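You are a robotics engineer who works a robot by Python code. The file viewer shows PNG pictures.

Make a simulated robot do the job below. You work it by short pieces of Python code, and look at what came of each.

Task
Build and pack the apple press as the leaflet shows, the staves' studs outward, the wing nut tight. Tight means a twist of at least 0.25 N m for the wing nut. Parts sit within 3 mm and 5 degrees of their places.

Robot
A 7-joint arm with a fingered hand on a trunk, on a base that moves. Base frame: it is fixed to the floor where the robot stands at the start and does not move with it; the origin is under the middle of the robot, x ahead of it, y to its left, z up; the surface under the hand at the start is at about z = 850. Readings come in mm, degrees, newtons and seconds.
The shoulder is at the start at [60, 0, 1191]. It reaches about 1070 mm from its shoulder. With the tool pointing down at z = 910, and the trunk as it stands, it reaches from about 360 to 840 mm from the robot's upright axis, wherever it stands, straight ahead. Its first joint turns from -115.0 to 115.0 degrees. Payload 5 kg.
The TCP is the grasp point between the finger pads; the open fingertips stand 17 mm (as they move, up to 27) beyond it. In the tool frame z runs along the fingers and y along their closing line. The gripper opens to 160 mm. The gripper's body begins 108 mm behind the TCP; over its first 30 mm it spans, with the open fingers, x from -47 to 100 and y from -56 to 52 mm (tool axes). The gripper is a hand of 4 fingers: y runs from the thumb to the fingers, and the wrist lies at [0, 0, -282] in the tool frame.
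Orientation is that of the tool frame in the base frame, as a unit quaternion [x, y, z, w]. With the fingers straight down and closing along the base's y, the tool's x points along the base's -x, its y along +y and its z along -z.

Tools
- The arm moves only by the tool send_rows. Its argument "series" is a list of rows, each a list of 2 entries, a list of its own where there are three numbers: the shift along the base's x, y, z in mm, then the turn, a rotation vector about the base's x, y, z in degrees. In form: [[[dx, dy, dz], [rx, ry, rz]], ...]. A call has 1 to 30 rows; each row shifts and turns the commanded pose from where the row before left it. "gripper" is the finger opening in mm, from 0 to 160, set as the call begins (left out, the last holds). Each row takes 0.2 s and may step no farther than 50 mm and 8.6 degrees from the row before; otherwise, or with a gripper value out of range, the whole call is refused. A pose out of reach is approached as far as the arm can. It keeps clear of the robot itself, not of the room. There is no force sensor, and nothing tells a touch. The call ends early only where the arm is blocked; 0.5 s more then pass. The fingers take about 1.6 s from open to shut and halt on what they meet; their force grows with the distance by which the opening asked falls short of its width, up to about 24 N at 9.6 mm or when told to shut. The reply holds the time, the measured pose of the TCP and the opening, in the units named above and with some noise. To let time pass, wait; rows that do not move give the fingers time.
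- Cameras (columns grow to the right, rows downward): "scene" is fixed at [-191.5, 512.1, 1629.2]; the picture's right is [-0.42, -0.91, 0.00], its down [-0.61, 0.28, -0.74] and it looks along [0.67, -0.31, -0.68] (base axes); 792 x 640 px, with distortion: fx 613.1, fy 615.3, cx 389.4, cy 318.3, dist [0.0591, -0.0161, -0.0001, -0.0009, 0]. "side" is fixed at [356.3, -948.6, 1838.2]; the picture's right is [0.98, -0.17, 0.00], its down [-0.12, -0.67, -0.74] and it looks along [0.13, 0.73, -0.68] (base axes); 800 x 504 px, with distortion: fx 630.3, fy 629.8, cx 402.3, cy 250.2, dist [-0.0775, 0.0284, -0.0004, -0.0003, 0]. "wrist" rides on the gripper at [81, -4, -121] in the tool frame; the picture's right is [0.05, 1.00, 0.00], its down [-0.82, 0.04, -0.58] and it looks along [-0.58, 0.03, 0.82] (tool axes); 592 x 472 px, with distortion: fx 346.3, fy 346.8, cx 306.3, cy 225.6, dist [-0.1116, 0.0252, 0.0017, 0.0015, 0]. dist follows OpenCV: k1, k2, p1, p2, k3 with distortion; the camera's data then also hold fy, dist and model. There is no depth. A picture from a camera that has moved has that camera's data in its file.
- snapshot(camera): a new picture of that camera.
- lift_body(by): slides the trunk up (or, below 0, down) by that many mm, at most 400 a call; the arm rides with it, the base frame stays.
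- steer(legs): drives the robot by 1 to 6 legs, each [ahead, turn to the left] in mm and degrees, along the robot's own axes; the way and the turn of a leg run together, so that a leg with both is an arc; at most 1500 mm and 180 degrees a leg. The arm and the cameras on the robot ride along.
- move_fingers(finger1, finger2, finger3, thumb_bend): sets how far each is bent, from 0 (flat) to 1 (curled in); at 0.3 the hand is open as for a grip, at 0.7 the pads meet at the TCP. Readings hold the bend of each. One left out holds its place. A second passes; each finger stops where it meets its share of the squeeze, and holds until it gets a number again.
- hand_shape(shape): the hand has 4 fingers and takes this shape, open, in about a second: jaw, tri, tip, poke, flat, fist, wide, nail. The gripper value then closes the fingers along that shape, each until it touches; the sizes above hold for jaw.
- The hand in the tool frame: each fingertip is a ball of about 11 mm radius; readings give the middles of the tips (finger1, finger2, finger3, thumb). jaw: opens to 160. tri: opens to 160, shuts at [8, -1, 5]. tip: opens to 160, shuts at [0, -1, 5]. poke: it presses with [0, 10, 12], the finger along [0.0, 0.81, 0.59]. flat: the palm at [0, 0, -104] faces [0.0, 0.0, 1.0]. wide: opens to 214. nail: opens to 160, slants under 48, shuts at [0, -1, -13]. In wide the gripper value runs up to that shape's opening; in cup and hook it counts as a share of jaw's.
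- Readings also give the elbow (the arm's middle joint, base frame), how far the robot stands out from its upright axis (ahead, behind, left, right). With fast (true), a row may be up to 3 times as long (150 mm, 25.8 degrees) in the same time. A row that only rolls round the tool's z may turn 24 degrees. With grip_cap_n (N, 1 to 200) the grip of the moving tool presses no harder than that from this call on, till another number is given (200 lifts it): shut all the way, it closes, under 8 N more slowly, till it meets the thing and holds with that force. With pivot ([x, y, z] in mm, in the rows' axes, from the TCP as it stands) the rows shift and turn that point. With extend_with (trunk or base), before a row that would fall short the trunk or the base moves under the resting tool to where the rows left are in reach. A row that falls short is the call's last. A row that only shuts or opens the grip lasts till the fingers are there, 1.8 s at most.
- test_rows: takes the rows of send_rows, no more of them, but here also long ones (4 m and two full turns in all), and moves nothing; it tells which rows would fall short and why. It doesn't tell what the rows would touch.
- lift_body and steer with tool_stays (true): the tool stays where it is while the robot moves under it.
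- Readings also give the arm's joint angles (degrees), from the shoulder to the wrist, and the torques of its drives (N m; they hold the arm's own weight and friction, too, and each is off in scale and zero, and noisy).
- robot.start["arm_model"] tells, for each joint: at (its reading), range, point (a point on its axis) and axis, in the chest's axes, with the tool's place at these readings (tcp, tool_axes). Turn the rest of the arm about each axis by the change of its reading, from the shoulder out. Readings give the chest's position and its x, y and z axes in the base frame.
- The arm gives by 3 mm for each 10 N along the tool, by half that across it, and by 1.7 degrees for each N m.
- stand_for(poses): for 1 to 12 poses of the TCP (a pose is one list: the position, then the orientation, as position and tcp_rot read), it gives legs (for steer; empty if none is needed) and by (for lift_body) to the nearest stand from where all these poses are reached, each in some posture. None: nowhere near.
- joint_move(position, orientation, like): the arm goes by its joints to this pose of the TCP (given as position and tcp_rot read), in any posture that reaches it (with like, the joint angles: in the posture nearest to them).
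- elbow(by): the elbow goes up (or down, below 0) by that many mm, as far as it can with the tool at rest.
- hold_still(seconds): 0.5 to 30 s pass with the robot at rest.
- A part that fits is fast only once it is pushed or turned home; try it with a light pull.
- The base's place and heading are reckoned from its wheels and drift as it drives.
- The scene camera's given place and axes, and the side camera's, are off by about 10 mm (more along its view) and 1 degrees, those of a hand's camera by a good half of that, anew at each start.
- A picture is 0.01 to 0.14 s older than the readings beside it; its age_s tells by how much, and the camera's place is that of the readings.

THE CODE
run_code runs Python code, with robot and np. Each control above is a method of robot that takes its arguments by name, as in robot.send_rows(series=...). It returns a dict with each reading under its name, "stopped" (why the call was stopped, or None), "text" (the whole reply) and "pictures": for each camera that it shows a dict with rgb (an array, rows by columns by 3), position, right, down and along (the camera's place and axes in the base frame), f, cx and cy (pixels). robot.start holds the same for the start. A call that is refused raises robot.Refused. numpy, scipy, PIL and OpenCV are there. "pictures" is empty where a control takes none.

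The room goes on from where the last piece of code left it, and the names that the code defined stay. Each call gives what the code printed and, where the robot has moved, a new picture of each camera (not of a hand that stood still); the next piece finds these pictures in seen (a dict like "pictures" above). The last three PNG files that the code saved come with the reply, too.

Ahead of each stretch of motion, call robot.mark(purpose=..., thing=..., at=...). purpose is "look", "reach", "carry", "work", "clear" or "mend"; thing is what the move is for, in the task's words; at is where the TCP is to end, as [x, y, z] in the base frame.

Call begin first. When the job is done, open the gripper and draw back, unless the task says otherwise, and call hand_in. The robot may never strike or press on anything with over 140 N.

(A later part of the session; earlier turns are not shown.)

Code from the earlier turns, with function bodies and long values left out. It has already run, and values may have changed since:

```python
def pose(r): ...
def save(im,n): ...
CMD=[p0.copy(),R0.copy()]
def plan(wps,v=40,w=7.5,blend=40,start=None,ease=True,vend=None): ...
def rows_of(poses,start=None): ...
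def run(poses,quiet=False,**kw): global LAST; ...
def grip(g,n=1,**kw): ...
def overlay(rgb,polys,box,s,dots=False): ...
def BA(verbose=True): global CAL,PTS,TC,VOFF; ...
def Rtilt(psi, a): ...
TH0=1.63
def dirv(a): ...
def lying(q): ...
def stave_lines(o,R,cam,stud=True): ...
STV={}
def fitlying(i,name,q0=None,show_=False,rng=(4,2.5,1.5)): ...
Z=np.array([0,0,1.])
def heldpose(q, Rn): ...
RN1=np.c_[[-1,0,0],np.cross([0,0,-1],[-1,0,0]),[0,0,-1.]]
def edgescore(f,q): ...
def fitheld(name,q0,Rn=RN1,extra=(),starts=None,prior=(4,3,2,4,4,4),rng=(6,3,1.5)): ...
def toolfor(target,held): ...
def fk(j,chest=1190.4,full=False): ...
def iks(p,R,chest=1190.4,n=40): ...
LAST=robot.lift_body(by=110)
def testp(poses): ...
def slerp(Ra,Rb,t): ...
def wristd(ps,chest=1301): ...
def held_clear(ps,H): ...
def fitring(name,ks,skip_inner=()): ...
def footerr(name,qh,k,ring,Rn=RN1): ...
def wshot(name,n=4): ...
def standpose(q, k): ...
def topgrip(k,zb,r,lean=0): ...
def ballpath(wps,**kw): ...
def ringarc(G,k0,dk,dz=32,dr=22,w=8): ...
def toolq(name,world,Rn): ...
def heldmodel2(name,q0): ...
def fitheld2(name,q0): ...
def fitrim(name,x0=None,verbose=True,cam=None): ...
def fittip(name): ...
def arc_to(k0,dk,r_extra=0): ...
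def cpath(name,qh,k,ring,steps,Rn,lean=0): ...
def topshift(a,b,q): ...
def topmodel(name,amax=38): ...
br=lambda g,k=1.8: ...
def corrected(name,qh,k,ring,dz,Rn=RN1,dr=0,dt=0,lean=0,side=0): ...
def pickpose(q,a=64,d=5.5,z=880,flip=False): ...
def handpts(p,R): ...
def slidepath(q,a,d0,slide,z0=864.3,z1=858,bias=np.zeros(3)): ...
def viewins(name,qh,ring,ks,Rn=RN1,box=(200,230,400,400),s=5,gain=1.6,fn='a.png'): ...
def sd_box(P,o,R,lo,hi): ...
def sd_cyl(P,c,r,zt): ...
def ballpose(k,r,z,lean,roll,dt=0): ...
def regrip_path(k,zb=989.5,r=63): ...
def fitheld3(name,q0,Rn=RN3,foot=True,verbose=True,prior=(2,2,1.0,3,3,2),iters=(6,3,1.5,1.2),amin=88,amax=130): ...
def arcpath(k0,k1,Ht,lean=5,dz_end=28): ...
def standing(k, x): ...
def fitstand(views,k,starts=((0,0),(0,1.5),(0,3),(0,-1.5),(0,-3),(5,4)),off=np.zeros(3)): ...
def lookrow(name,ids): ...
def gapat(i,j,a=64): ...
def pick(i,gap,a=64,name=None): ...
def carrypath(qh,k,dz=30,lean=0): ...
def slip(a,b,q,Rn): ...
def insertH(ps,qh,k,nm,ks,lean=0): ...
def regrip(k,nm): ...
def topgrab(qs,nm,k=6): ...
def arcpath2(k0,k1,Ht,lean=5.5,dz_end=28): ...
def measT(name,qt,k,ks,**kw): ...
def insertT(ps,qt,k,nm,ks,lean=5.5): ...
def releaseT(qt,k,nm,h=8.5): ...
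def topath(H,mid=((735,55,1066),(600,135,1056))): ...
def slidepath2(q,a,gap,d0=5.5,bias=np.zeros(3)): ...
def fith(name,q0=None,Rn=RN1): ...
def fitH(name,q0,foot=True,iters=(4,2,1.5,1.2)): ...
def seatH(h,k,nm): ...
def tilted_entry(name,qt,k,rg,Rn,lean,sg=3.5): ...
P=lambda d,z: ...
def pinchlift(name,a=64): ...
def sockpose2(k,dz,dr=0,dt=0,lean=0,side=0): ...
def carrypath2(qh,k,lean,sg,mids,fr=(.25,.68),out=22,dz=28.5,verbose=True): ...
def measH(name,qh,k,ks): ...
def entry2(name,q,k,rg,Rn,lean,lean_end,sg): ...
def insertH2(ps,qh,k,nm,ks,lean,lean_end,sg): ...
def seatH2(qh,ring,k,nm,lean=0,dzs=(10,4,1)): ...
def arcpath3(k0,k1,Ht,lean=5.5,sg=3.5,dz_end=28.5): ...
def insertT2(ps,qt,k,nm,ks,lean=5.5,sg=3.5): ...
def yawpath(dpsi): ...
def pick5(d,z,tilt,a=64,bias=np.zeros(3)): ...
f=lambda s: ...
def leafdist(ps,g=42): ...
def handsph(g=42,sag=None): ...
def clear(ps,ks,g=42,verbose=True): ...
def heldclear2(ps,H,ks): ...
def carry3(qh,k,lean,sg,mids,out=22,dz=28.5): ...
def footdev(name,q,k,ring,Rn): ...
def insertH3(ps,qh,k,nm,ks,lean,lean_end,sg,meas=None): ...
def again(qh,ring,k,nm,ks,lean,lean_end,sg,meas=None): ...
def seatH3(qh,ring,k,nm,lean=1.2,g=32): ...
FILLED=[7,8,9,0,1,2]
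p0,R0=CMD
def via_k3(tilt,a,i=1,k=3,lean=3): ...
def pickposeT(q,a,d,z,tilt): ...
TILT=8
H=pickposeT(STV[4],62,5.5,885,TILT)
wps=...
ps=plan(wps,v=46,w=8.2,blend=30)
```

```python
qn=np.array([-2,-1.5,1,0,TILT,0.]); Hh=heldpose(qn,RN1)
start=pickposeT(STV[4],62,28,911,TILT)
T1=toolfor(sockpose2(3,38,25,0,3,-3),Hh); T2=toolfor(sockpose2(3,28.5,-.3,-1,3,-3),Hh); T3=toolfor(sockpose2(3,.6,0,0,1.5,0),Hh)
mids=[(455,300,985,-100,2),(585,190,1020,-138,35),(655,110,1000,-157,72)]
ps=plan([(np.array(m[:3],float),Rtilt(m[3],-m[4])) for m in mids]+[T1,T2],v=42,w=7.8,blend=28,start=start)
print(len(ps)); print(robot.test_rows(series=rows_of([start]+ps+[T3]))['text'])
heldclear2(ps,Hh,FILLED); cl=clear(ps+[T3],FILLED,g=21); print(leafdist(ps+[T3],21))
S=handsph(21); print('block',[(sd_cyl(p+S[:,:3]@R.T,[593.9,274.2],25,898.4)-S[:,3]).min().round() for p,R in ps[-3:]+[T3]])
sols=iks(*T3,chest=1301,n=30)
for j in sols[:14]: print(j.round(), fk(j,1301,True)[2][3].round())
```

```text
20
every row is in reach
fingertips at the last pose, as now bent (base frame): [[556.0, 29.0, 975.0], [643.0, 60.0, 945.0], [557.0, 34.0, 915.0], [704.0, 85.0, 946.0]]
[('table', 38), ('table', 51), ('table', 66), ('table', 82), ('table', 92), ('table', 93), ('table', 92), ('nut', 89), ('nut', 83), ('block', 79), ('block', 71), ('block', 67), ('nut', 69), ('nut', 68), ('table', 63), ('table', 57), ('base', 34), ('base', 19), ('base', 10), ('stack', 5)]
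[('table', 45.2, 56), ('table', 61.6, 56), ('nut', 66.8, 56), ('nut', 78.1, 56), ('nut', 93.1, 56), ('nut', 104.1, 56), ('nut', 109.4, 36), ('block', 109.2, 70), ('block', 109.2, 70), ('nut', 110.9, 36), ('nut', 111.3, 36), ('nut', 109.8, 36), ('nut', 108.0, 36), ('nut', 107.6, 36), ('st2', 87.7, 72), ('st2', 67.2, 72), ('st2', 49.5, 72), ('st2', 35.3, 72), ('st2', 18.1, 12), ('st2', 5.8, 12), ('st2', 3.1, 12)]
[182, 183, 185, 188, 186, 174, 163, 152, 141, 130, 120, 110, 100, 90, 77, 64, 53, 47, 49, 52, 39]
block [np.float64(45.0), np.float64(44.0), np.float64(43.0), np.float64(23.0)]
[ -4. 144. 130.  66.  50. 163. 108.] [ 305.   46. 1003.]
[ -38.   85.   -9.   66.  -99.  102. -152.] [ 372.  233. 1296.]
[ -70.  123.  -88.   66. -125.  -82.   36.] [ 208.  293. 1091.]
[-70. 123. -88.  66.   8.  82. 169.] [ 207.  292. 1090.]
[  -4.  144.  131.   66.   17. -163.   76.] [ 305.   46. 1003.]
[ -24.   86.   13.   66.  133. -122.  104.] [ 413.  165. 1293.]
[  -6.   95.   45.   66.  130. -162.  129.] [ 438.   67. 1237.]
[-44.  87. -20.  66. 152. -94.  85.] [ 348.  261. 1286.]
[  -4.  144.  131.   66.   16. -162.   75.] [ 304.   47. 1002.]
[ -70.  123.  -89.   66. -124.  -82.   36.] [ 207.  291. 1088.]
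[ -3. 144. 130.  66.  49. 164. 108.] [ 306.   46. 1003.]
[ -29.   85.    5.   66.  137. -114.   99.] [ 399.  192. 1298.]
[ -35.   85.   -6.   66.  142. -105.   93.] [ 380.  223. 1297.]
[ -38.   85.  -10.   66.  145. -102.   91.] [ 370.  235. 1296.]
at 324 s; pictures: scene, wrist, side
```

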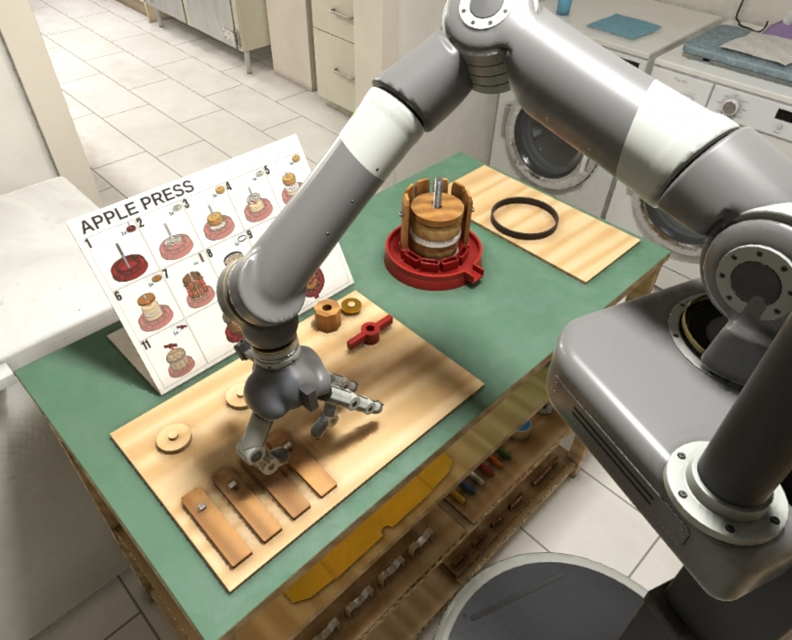

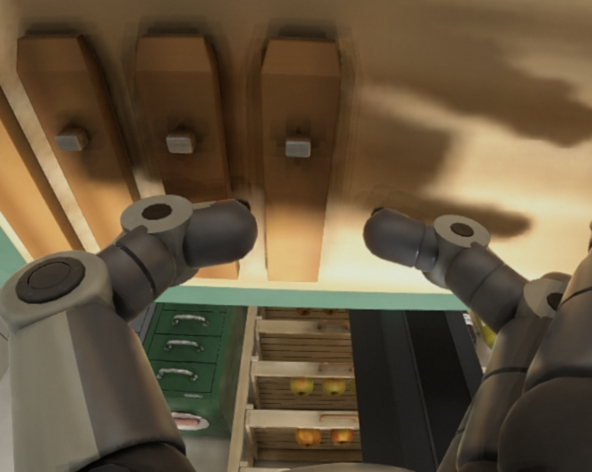

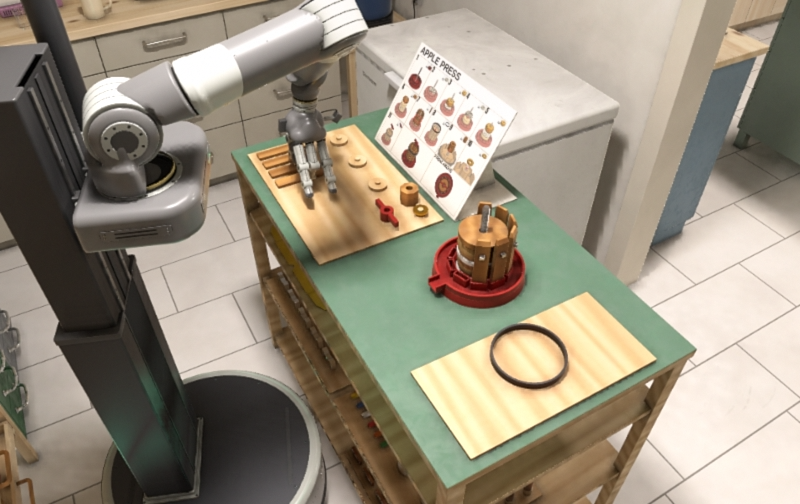

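```python
def pickT(i,gap,a,tilt,name,dzb=0):
    err=pose(LAST)[0]-CMD[0]; ps=[(p+Z*dzb,Rtilt(STV[i][2]-90,tilt)) for p,R in slidepath2(STV[i],a,gap,bias=-err*[0.6,0.6,0])]
    robot.mark(purpose='reach',thing='stave',at=ps[-1][0].tolist()); run(ps); wshot(name+'a')
    d=np.linalg.norm((ps[-1][0]-ps[0][0])[:2]); q=fitlying(i,name+'a',q0=STV[i]+np.r_[dirv(STV[i][2]-90)[:2]*max(0,d-4),0,0]); qq=toolq(name+'a',lying(q),RN1); print(qq)
    if abs(qq[1])>12 or abs(qq[5])>8: return None
    grip(0,2,grip_cap_n=5); p,R=CMD; p=p.copy()
    robot.mark(purpose='carry',thing='stave',at=(p+Z*53).tolist())
    run([(p+Z*h,R) for h in (2,7,17,33,53)]); wshot(name+'b')
    T=np.array(LAST['fingertips']); qh=fith(name+'b',[qq[0],(T[1,1]+T[3,1])/2+1,0,0,tilt,0])
    save(overlay(br(name+'b',1.3),stave_lines(*heldpose(qh,RN1),TC),(150,0,450,380),2.5),'a.png'); qh[3]=np.clip(qh[3],-1,1); return qh
qh=pickT(4,gapat(4,3,62),62,TILT,'s4',dzb=0.3)
```

```text
t 325.7 stop None p [342.5 390.  859.2] err [-1.88 -1.07  0.7 ] [ 0.26  0.18 -0.24] gap 38.7 
  J [-10.2, 74.0, 52.0, 104.6, 125.1, -59.3, 6.3] T [-0.11, -32.51, 10.98, -1.54, 0.13, -0.14, -0.04] tips [[30.3, 124.0, -14.8], [-0.1, 32.7, -11.9], [-30.5, 121.6, -12.6], [-0.6, -34.0, -14.0]]
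stave 4 [399.57 413.69  15.36  -0.46] stud 0.78 score 959
[-2.83 -7.84 -1.1   0.01  8.03  3.68]
t 327.4 stop None p [342.5 389.6 860.1] err [-1.88 -1.47  1.6 ] [-0.45 -0.4  -0.18] gap 24.2 
  J [-10.7, 73.6, 51.8, 104.5, 125.4, -59.9, 6.8] T [-0.84, -31.35, 10.19, -2.07, 0.2, 0.53, -0.07] tips [[30.4, 118.8, -9.9], [-0.2, 20.8, -11.8], [-29.7, 110.5, -2.4], [-0.2, -26.0, -13.7]]
t 328.9 stop None p [343.8 391.7 911. ] err [-0.58  0.63 -0.5 ] [ 0.19 -0.06 -0.23] gap 22.1 
  J [-8.4, 68.4, 55.4, 107.2, 131.1, -62.3, 5.6] T [-0.48, -31.85, 10.47, -3.23, 0.26, -0.24, -0.07] tips [[29.8, 100.2, 2.3], [-0.2, 20.8, -11.8], [-30.4, 109.0, -1.9], [-0.2, -26.0, -13.7]]
held s4b [ -3.17  -1.79  -0.74 -11.35   7.     0.86] score 792
held s4b [ -3.18  -1.79  -0.69 -11.41   6.97   0.86] score 823
at 329 s; pictures: scene, wrist, side, a.png
```

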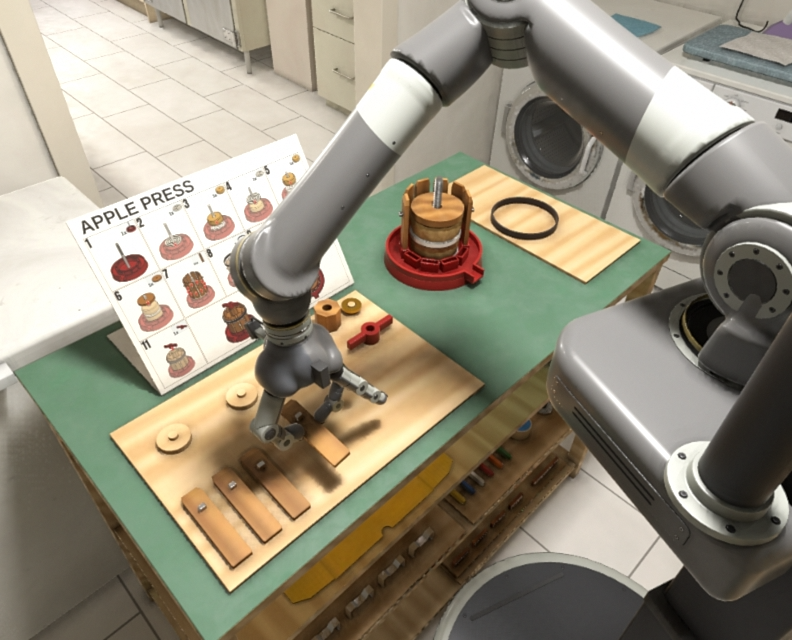

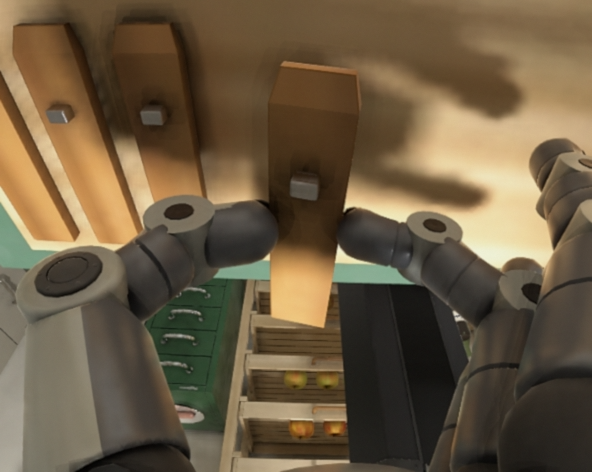

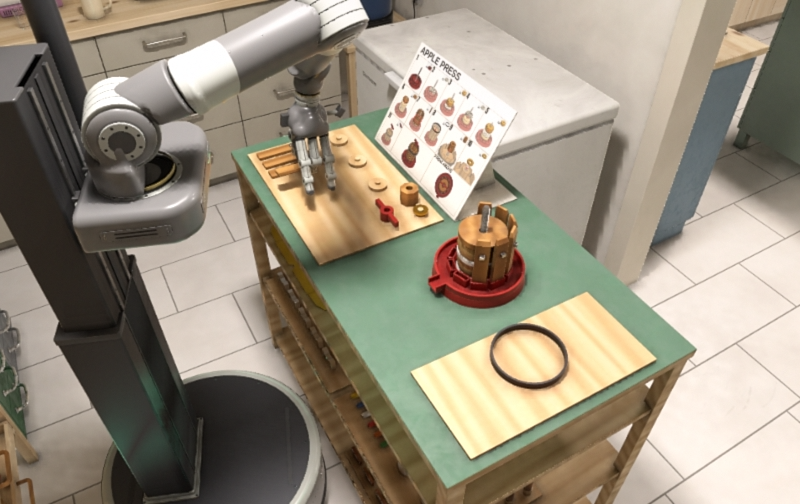

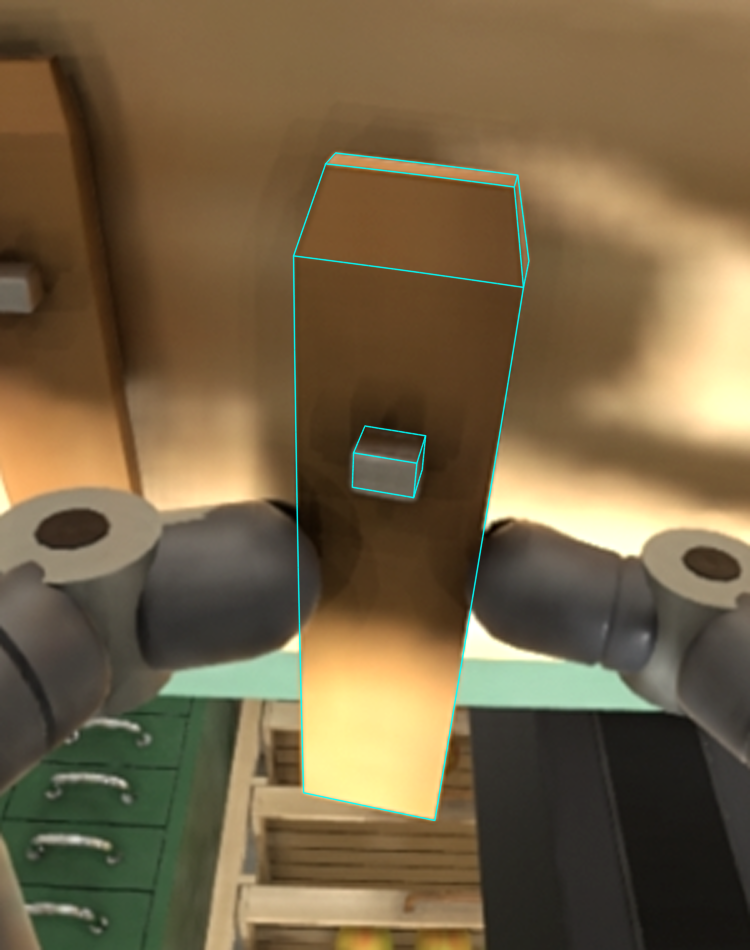

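```python
qh=fitheld('s4b',[-3.18,-1.79,-0.69,-11.4,7,.86],starts=[np.zeros(6)],rng=(2,1.5)); Hh=heldpose(qh,RN1)
T3=toolfor(sockpose2(3,.6,0,0,1.5,0),Hh); print('wrist',T3[0]-282*T3[1][:,2])
ps=carry3(qh,3,3,-3,[(455,300,985,-100,2),(585,190,1020,-135,35),(652,110,1000,-152,72)],out=25)
cl=clear(ps[-3:]+[T3],FILLED,g=22); print(leafdist(ps+[T3],21)); print(robot.test_rows(series=rows_of(ps+[T3]))['text'])
S=handsph(21); print('block',[(sd_cyl(p+S[:,:3]@R.T,[593.9,274.2],25,898.4)-S[:,3]).min().round() for p,R in ps[-3:]+[T3]])
```

```text
held s4b [ -3.19  -1.78  -0.68 -11.57   6.95   0.86] score 833
wrist [533.35 299.55 971.32]
20 485
every row is in reach
[('table', 39), ('table', 51), ('table', 66), ('table', 81), ('table', 92), ('table', 93), ('table', 92), ('nut', 89), ('nut', 82), ('block', 79), ('block', 71), ('block', 67), ('nut', 68), ('nut', 67), ('table', 61), ('base', 54), ('base', 32), ('base', 17), ('base', 9), ('stack', 5)]
[('st2', 107.3, 72), ('st2', 87.0, 72), ('st2', 66.9, 72), ('st2', 50.3, 72), ('st2', 36.6, 72), ('stack', 20.6, 71), ('stack', 7.8, 71)]
leaflet 53
[('st2', 36.4, 72), ('stack', 20.6, 71), ('stack', 7.8, 71), ('stack', 5.3, 71)]
[182, 182, 185, 188, 186, 175, 163, 152, 141, 130, 120, 111, 101, 92, 81, 69, 60, 53, 53, 58, 46]
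every row is in reach
fingertips at the last pose, as now bent (base frame): [[595.0, 3.0, 975.0], [653.0, 58.0, 946.0], [581.0, 6.0, 916.0], [692.0, 84.0, 946.0]]
block [np.float64(45.0), np.float64(47.0), np.float64(43.0), np.float64(25.0)]
at 329 s; pictures: scene, wrist, side
```

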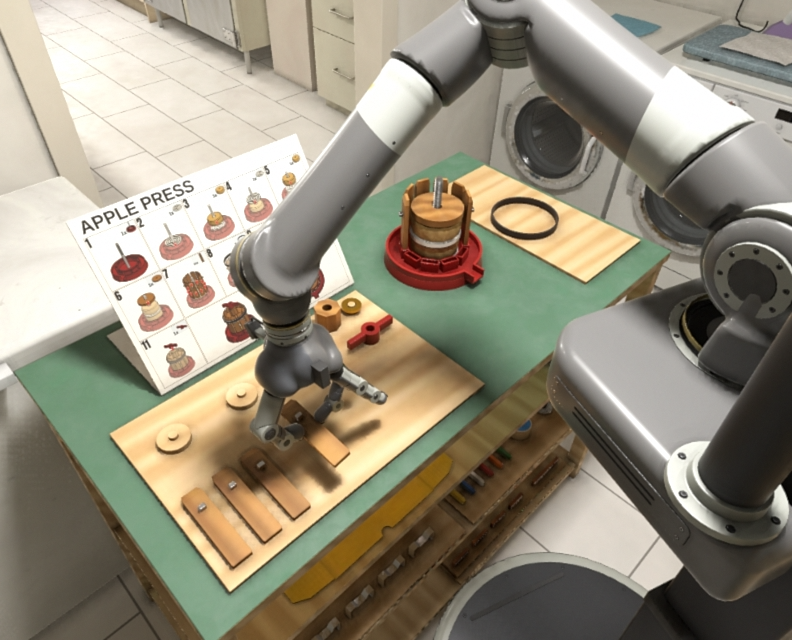

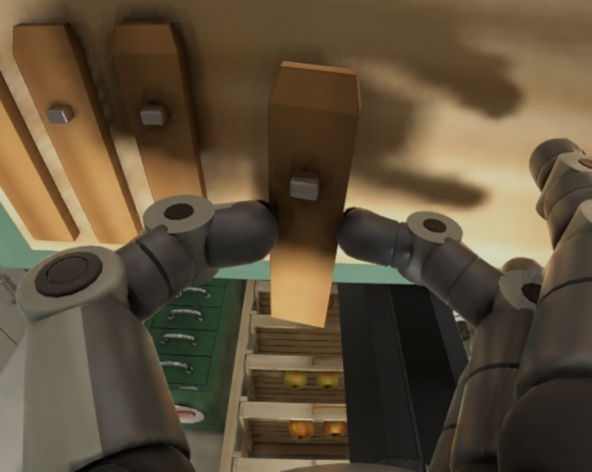

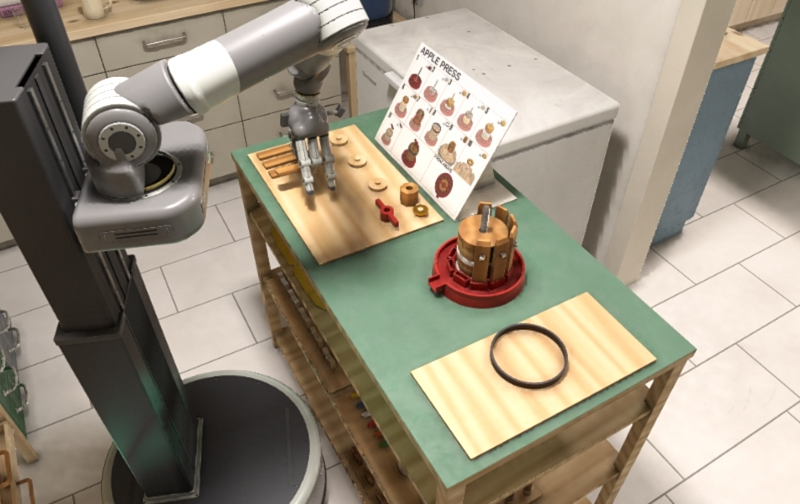

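```python
robot.mark(purpose='carry',thing='stave',at=T3[0].tolist())
run(ps); wshot('s4c'); print(LAST['elbow'])
q1=fitheld('s4c',qh,starts=[np.zeros(6),[0,0,0,3,0,0],[0,0,0,6,0,0],[0,0,0,0,2,0],[0,0,0,0,-2,0]])
def measH2(name,qh,k,ks):
    qh=fitheld3(name,qh,Rn=RN1,prior=(2,2,1.5,1,3,3),iters=(4,2,1.5,1.2)); ring=fitring(name,ks,skip_inner=(k,)); footerr(name,qh,k,ring); return qh,ring
qh,ring=measH2('s4c',q1,3,[3,4])
viewins('s4c',qh,ring,[3,4],box=(220,50,400,390),s=3)
```

```text
t 333.3 stop None p [674.1  59.4 971.6] err [-1.34 -0.56 -0.28] [ 0.05 -0.2  -0.01] gap 20.6 
  J [-34.8, 77.5, -2.8, 83.1, 126.7, -102.8, 104.8] T [-0.24, -41.22, -2.15, -5.55, -0.53, -2.2, -0.05] tips [[29.8, 100.2, 2.3], [0.3, 20.7, -11.0], [-30.4, 109.0, -1.9], [0.3, -25.9, -14.2]]
[377.1, 219.5, 1345.3]
held s4c [-3.54 -1.53  0.31 -8.39  6.3   0.41] score 794
held3 s4c [-3.23 -1.51 -0.71 -8.02  6.94  0.52] n 92 med 0.2
fit [701.43  -0.7  891.27] n 46 med 0.18
foot: radial 0.46 tangent 0.30 above mouth 7.92 | lean out 3.11 side -2.99 yaw 3.54
at 333 s; pictures: scene, wrist, side, a.png
```

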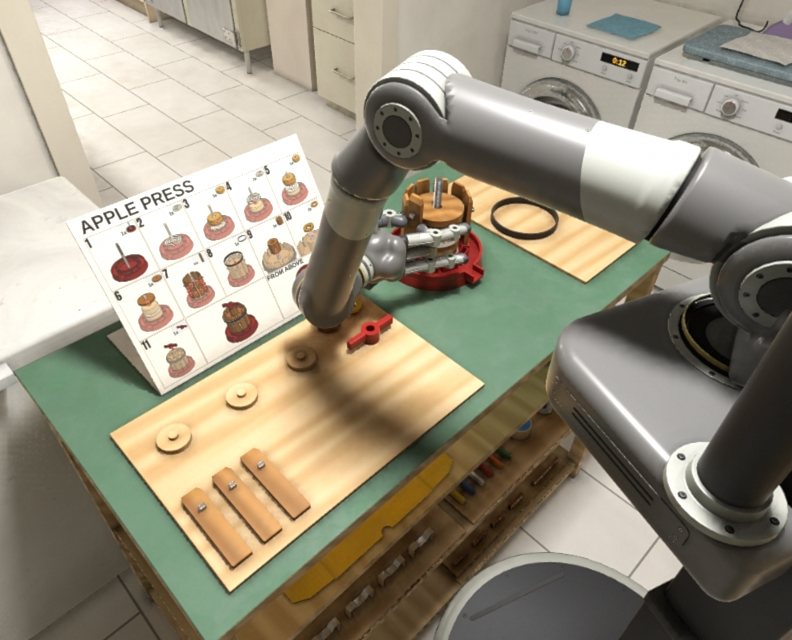

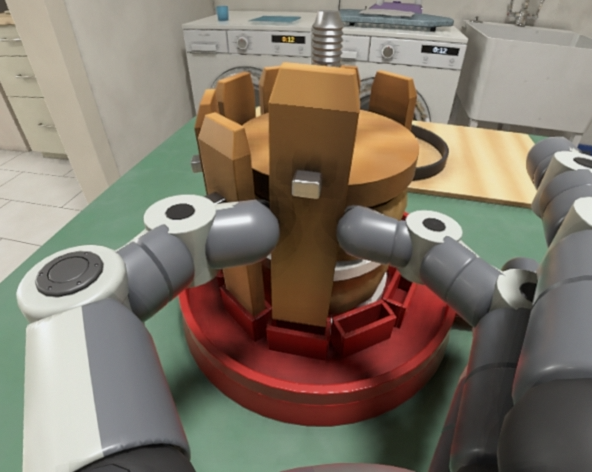

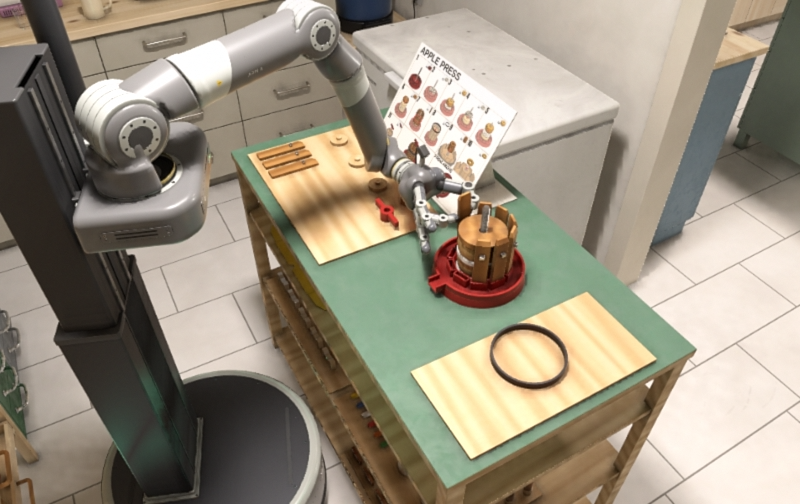

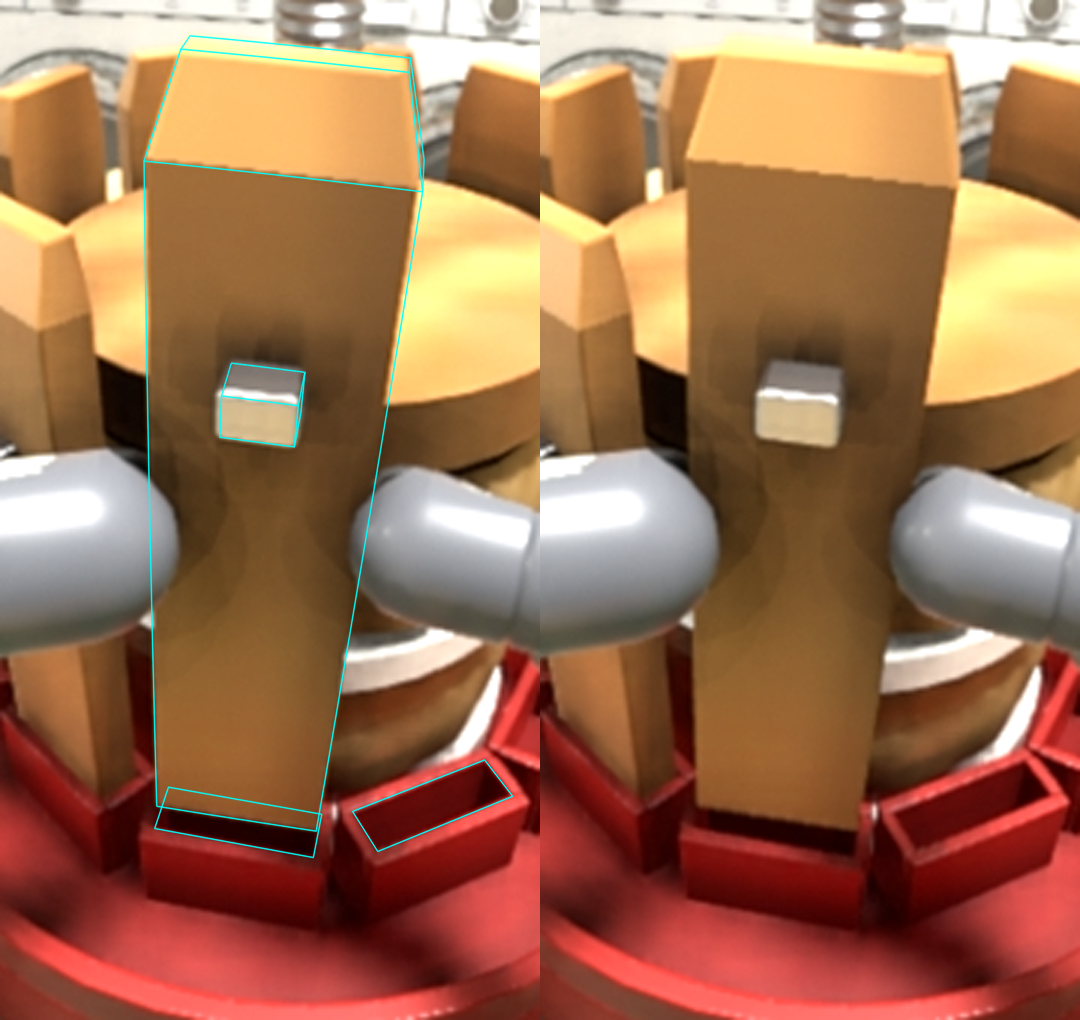

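```python
qh,ring,s=insertH3(None,qh,3,'s4',[3,4],3,1.5,-3,meas=measH2)
```

```text
held3 s4c [-3.22 -1.5  -0.73 -7.97  6.94  0.52] n 92 med 0.2
fit [701.42  -0.61 891.38] n 46 med 0.19
foot: radial 0.38 tangent 0.33 above mouth 7.81 | lean out 3.12 side -2.99 yaw 3.58
held3 s4d [-3.35 -1.55 -0.26 -8.11  6.68  0.46] n 98 med 0.2
fit [701.27  -0.78 891.68] n 45 med 0.18
foot: radial -0.03 tangent -0.95 above mouth 2.98 | lean out 2.92 side -2.78 yaw -0.21
t 335.8 stop None p [678.   58.5 958. ] err [-0.45 -0.45  0.34] [-0.02 -0.14 -0.1 ] gap 21.6 
  J [-32.8, 80.1, -0.8, 77.5, 129.6, -104.7, 101.3] T [-0.34, -41.89, -2.86, -5.28, -0.54, -2.01, -0.1] tips [[29.8, 100.2, 2.3], [0.7, 20.5, -12.6], [-30.4, 109.0, -1.9], [0.3, -25.9, -14.2]]
slip px: edges [0.6  1.05] stud [-1.5   1.25]
foot: radial -0.32 tangent -0.21 above mouth -6.98 | lean out 1.72 side -0.94 yaw 0.02
at 336 s; pictures: scene, wrist, side, b.png, a.png
```

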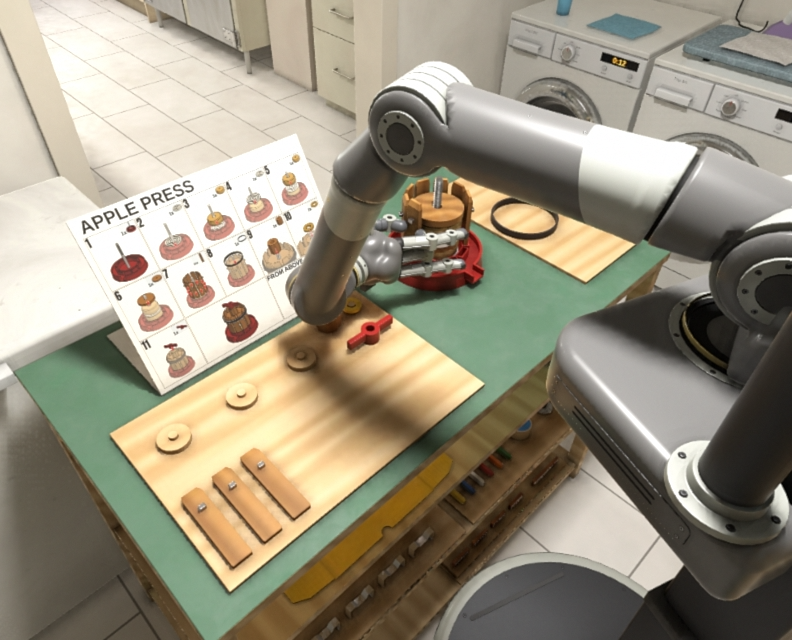

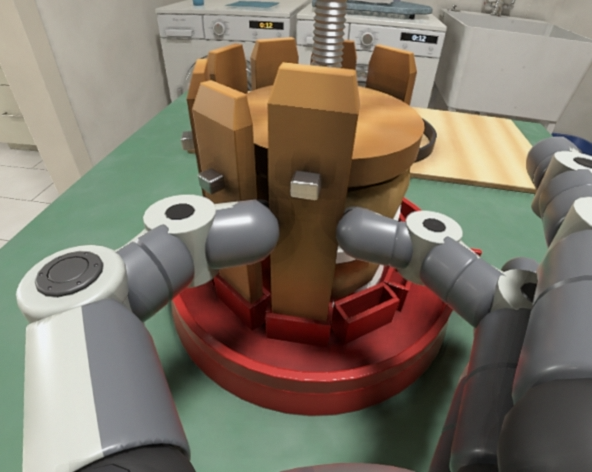

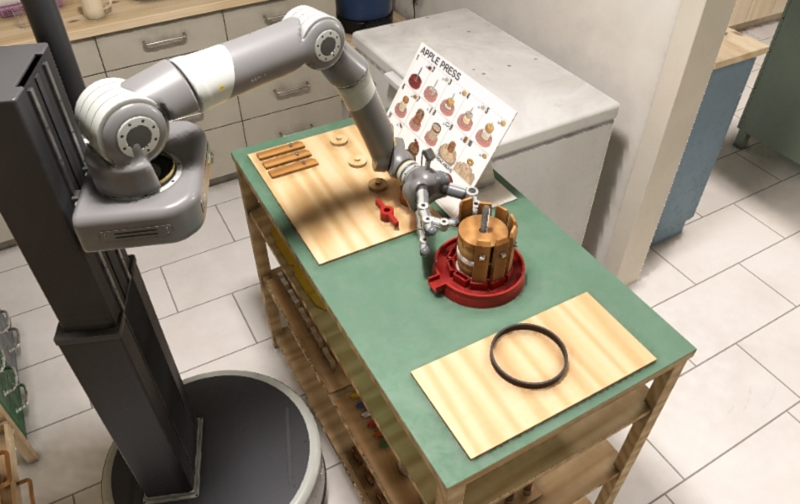

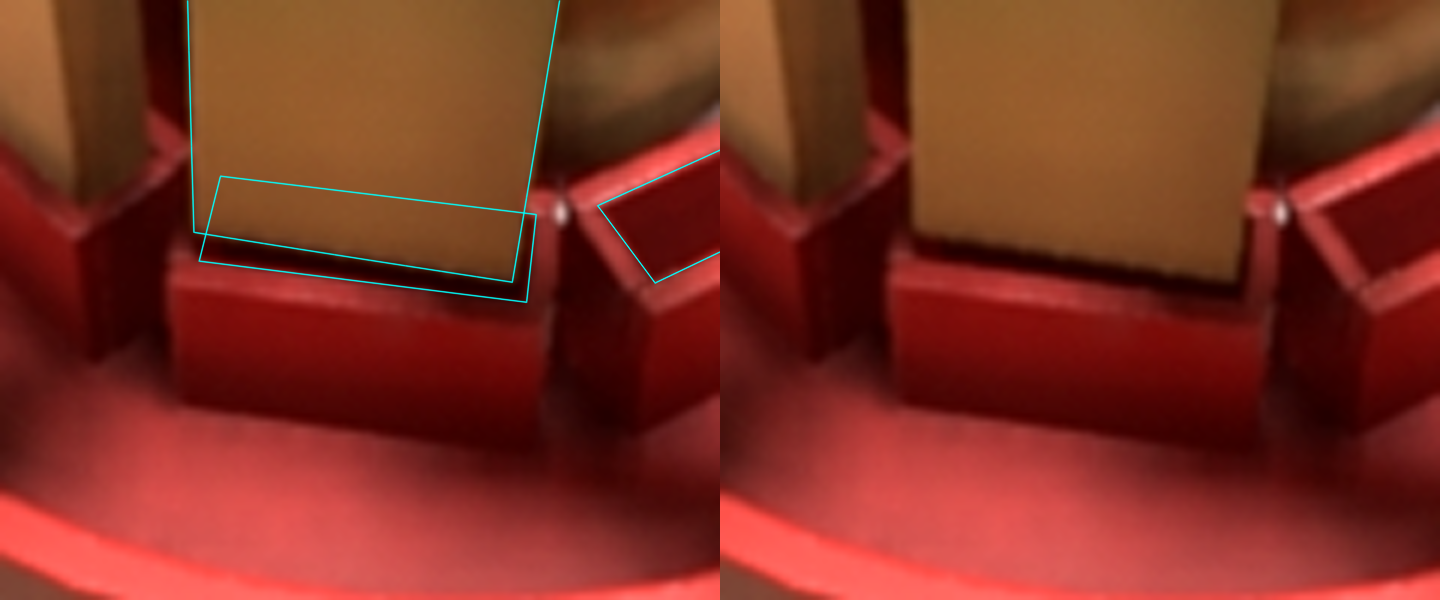

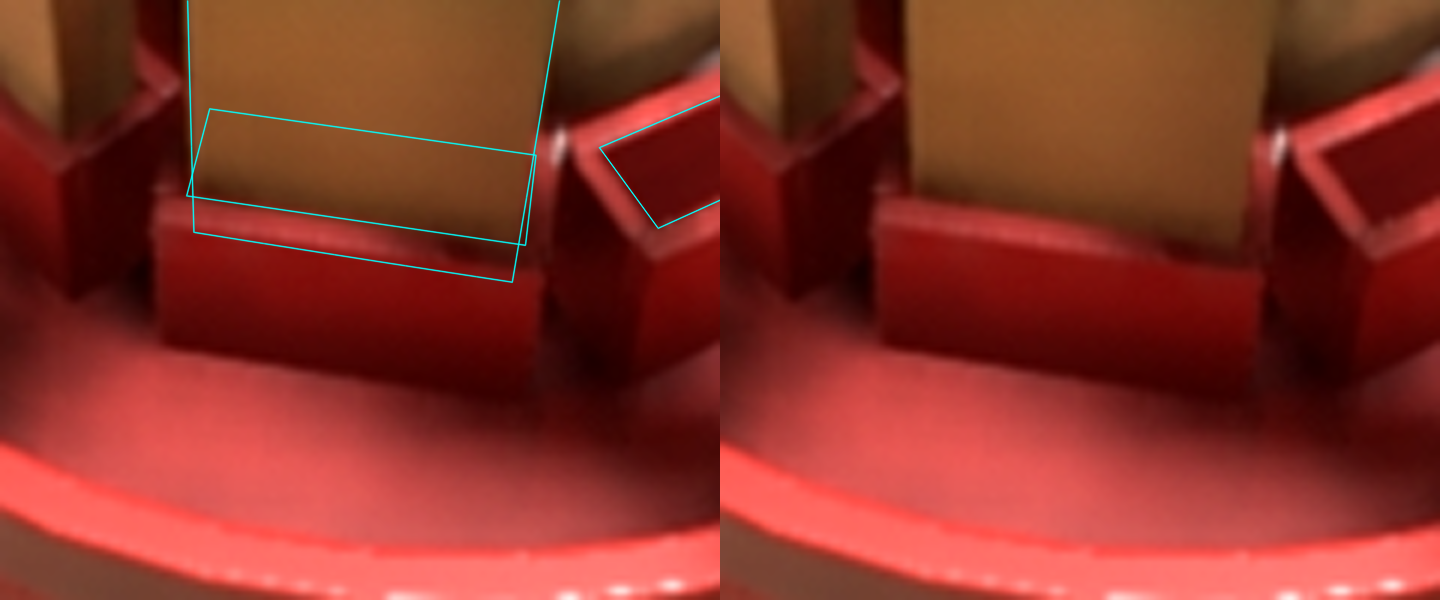

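```python
x=seatH3(qh,ring,3,'s4',lean=1.2,g=34); FILLED=[7,8,9,0,1,2,3]
p0,R0=CMD; n3=dirv(TH0+108)
H=pickposeT(STV[3],64,5.5,885,0)
wps=[(p0+n3*32+Z*12,R0),(np.array([620,150,1000.]),Rtilt(-142,-58)),(np.array([500,290,1000.]),Rtilt(-105,-18)),(H[0]+[25,-25,50],H[1]),H]
ps=plan(wps,v=46,w=8.2,blend=25); print(len(ps),min(wristd(ps))); testp(ps); cl=clear(ps,FILLED); print(leafdist(ps))
```

```text
t 336.7 stop None p [678.3  57.1 942.7] err [-1.92 -1.22 -0.1 ] [ 0.21 -0.19 -0.1 ] gap 21.6 
  J [-32.3, 81.6, -0.4, 75.8, 129.1, -103.8, 99.9] T [-0.5, -40.66, -2.45, -5.7, -0.54, -1.9, -0.16] tips [[29.8, 100.2, 2.3], [0.7, 20.5, -12.6], [-30.4, 109.0, -1.9], [0.3, -25.9, -14.2]]
t 338.4 stop None p [678.1  57.3 942.3] err [-2.12 -1.02 -0.5 ] [ 0.11 -0.04 -0.05] gap 33.0 
  J [-32.3, 81.6, -0.4, 75.9, 129.0, -103.7, 99.9] T [-0.23, -41.19, -2.74, -6.34, -0.59, -2.19, -0.19] tips [[29.7, 125.1, -14.7], [-0.3, 27.5, -11.7], [-29.6, 125.2, -15.1], [-0.1, -30.1, -13.2]]
socket 3 dz,lean,dr,dt,side [-0.26 -0.01 -0.29  0.18 -0.  ] score 782
19 474
every row is in reach
[('st3', 10.4, 71), ('block', 26.9, 66), ('st3', 51.7, 71), ('st3', 73.1, 71), ('st3', 94.5, 71), ('nut', 97.6, 36), ('nut', 96.1, 36), ('nut', 96.0, 36), ('block', 96.3, 70), ('nut', 97.7, 36), ('nut', 98.8, 36), ('nut', 98.4, 36), ('nut', 96.8, 56), ('nut', 85.8, 56), ('table', 85.8, 36), ('table', 73.4, 36), ('table', 51.5, 36), ('table', 27.3, 36), ('table', 15.0, 36)]
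[29, 28, 46, 64, 80, 91, 101, 112, 124, 136, 148, 161, 176, 191, 200, 200, 198, 192, 189]
at 338 s; pictures: scene, wrist, side, a.png
```

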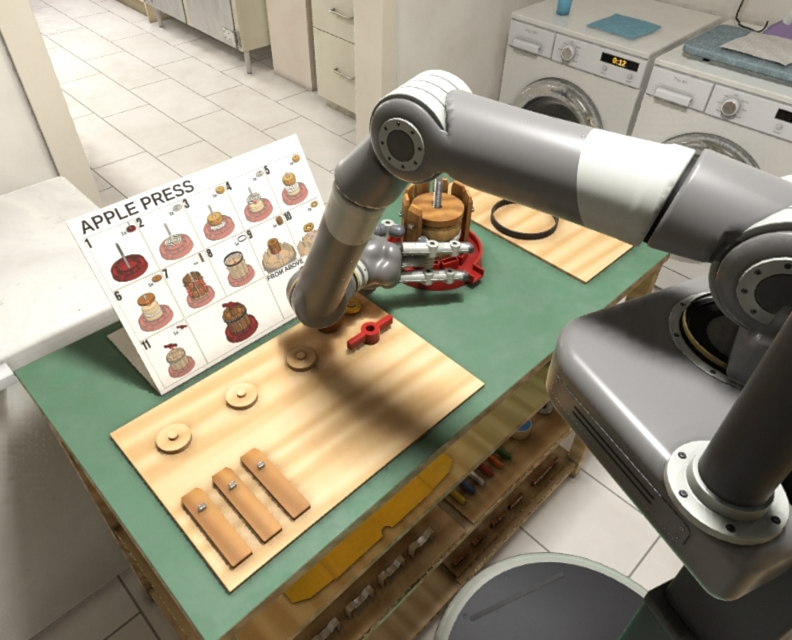

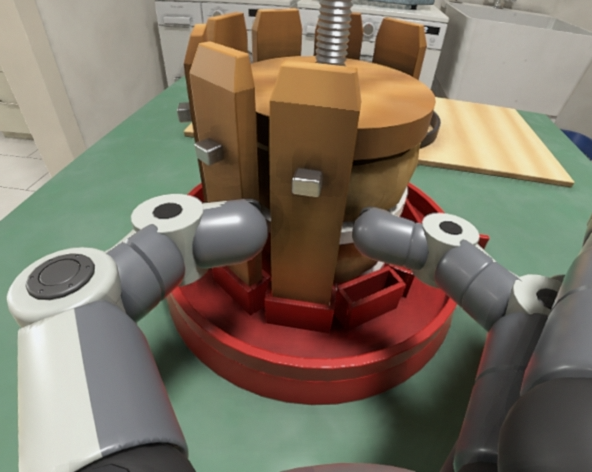

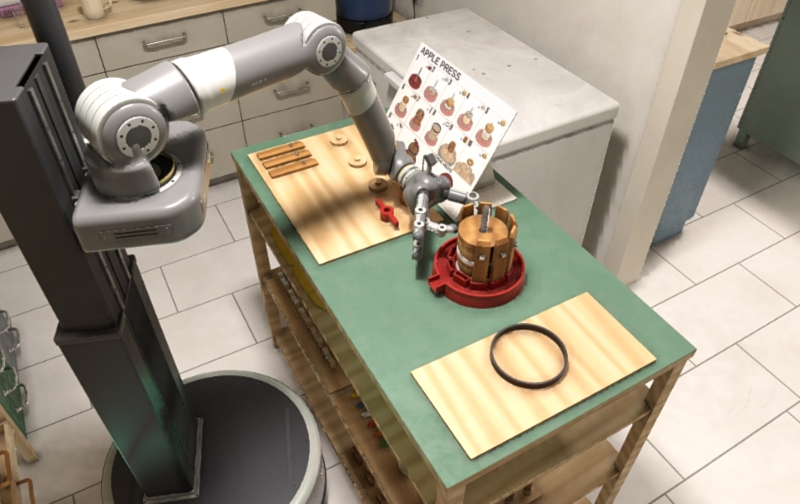

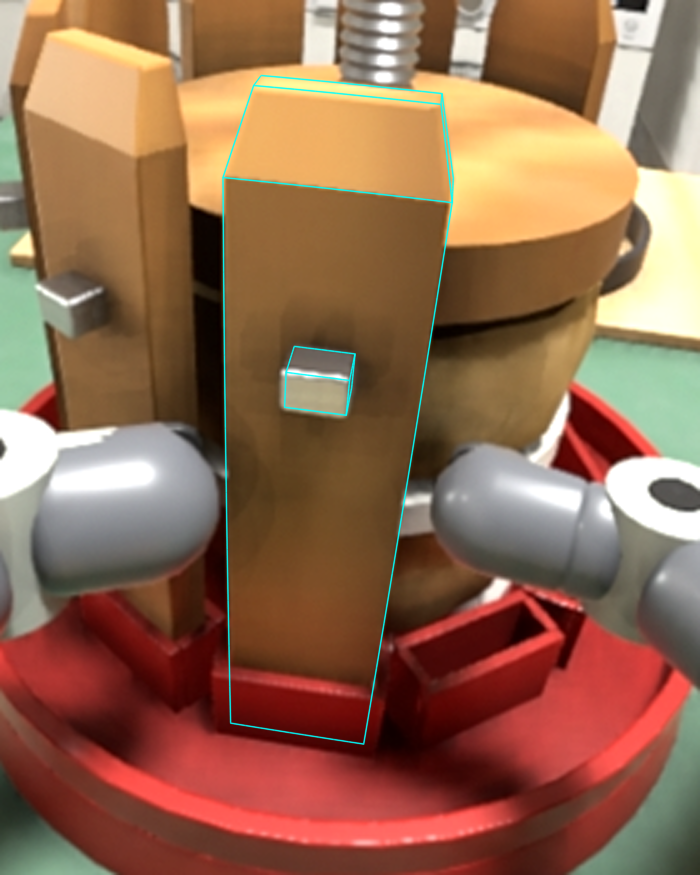

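```python
robot.mark(purpose='reach',thing='stave',at=H[0].tolist())
run(ps,gripper=42); wshot('s3h'); lookrow('s3h',[3,2]); g=gapat(3,2); print(g,toolq('s3h',lying(STV[3]),RN1))
if 14<g<24: qh=pickT(3,g,64,0,'s3')
```

```text
t 342.7 stop None p [315.2 455.  883.5] err [-2.65 -1.51 -1.5 ] [ 0.07  0.25 -0.16] gap 38.8 
  J [-20.9, 68.9, 51.0, 104.4, 121.1, -56.9, 17.4] T [0.19, -34.37, 10.96, -3.17, -0.02, -0.06, -0.03] tips [[29.7, 125.1, -14.7], [0.0, 32.5, -11.5], [-29.6, 125.2, -15.1], [-0.5, -33.5, -13.9]]
stave 3 [376.45 481.74  19.19  -0.02] stud 0.83 score 764
stave 2 [360.77 526.86  19.17  -0.02] stud 0.84 score 705
17.78502641746943 [ 2.64 -4.71 22.84 -0.05  0.26  0.25]
t 344.5 stop None p [324.8 435.4 858.5] err [-2.07  0.43  0.3 ] [0.19 0.26 0.15] gap 39.2 
  J [-18.9, 70.8, 49.2, 105.8, 116.3, -54.3, 17.7] T [-0.54, -31.89, 9.76, -1.63, 0.0, -0.06, -0.02] tips [[29.7, 125.1, -14.7], [0.0, 32.5, -11.5], [-29.6, 125.2, -15.1], [-0.5, -33.5, -13.9]]
stave 3 [384.03 461.52  17.24  -0.04] stud 0.79 score 640
[ 0.61 -7.72 -2.19 -0.24  0.2   2.18]
t 346.2 stop None p [325.9 434.6 859.9] err [-0.97 -0.37  1.7 ] [-0.49  0.15  0.15] gap 24.2 
  J [-19.3, 70.6, 49.1, 105.5, 117.1, -55.2, 17.8] T [-0.78, -31.58, 9.78, -2.97, -0.04, 0.95, 0.0] tips [[30.1, 114.0, -5.7], [0.5, 21.3, -11.7], [-29.5, 113.0, -6.8], [0.1, -26.2, -13.6]]
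t 347.7 stop None p [325.2 432.8 911. ] err [-1.67 -2.17 -0.2 ] [0.19 0.26 0.26] gap 21.4 
  J [-16.4, 65.5, 53.2, 108.6, 122.2, -57.7, 16.4] T [-0.43, -31.94, 10.79, -4.23, 0.02, -0.21, -0.07] tips [[30.2, 107.1, -1.2], [0.5, 21.3, -11.7], [-29.9, 99.8, 2.4], [-0.2, -25.2, -13.6]]
held s3b [ 0.08 -1.67  0.22 -5.7  -0.17  0.19] score 676
held s3b [ 0.07 -1.67  0.21 -5.72 -0.17  0.19] score 676
at 348 s; pictures: scene, wrist, side, a.png
```

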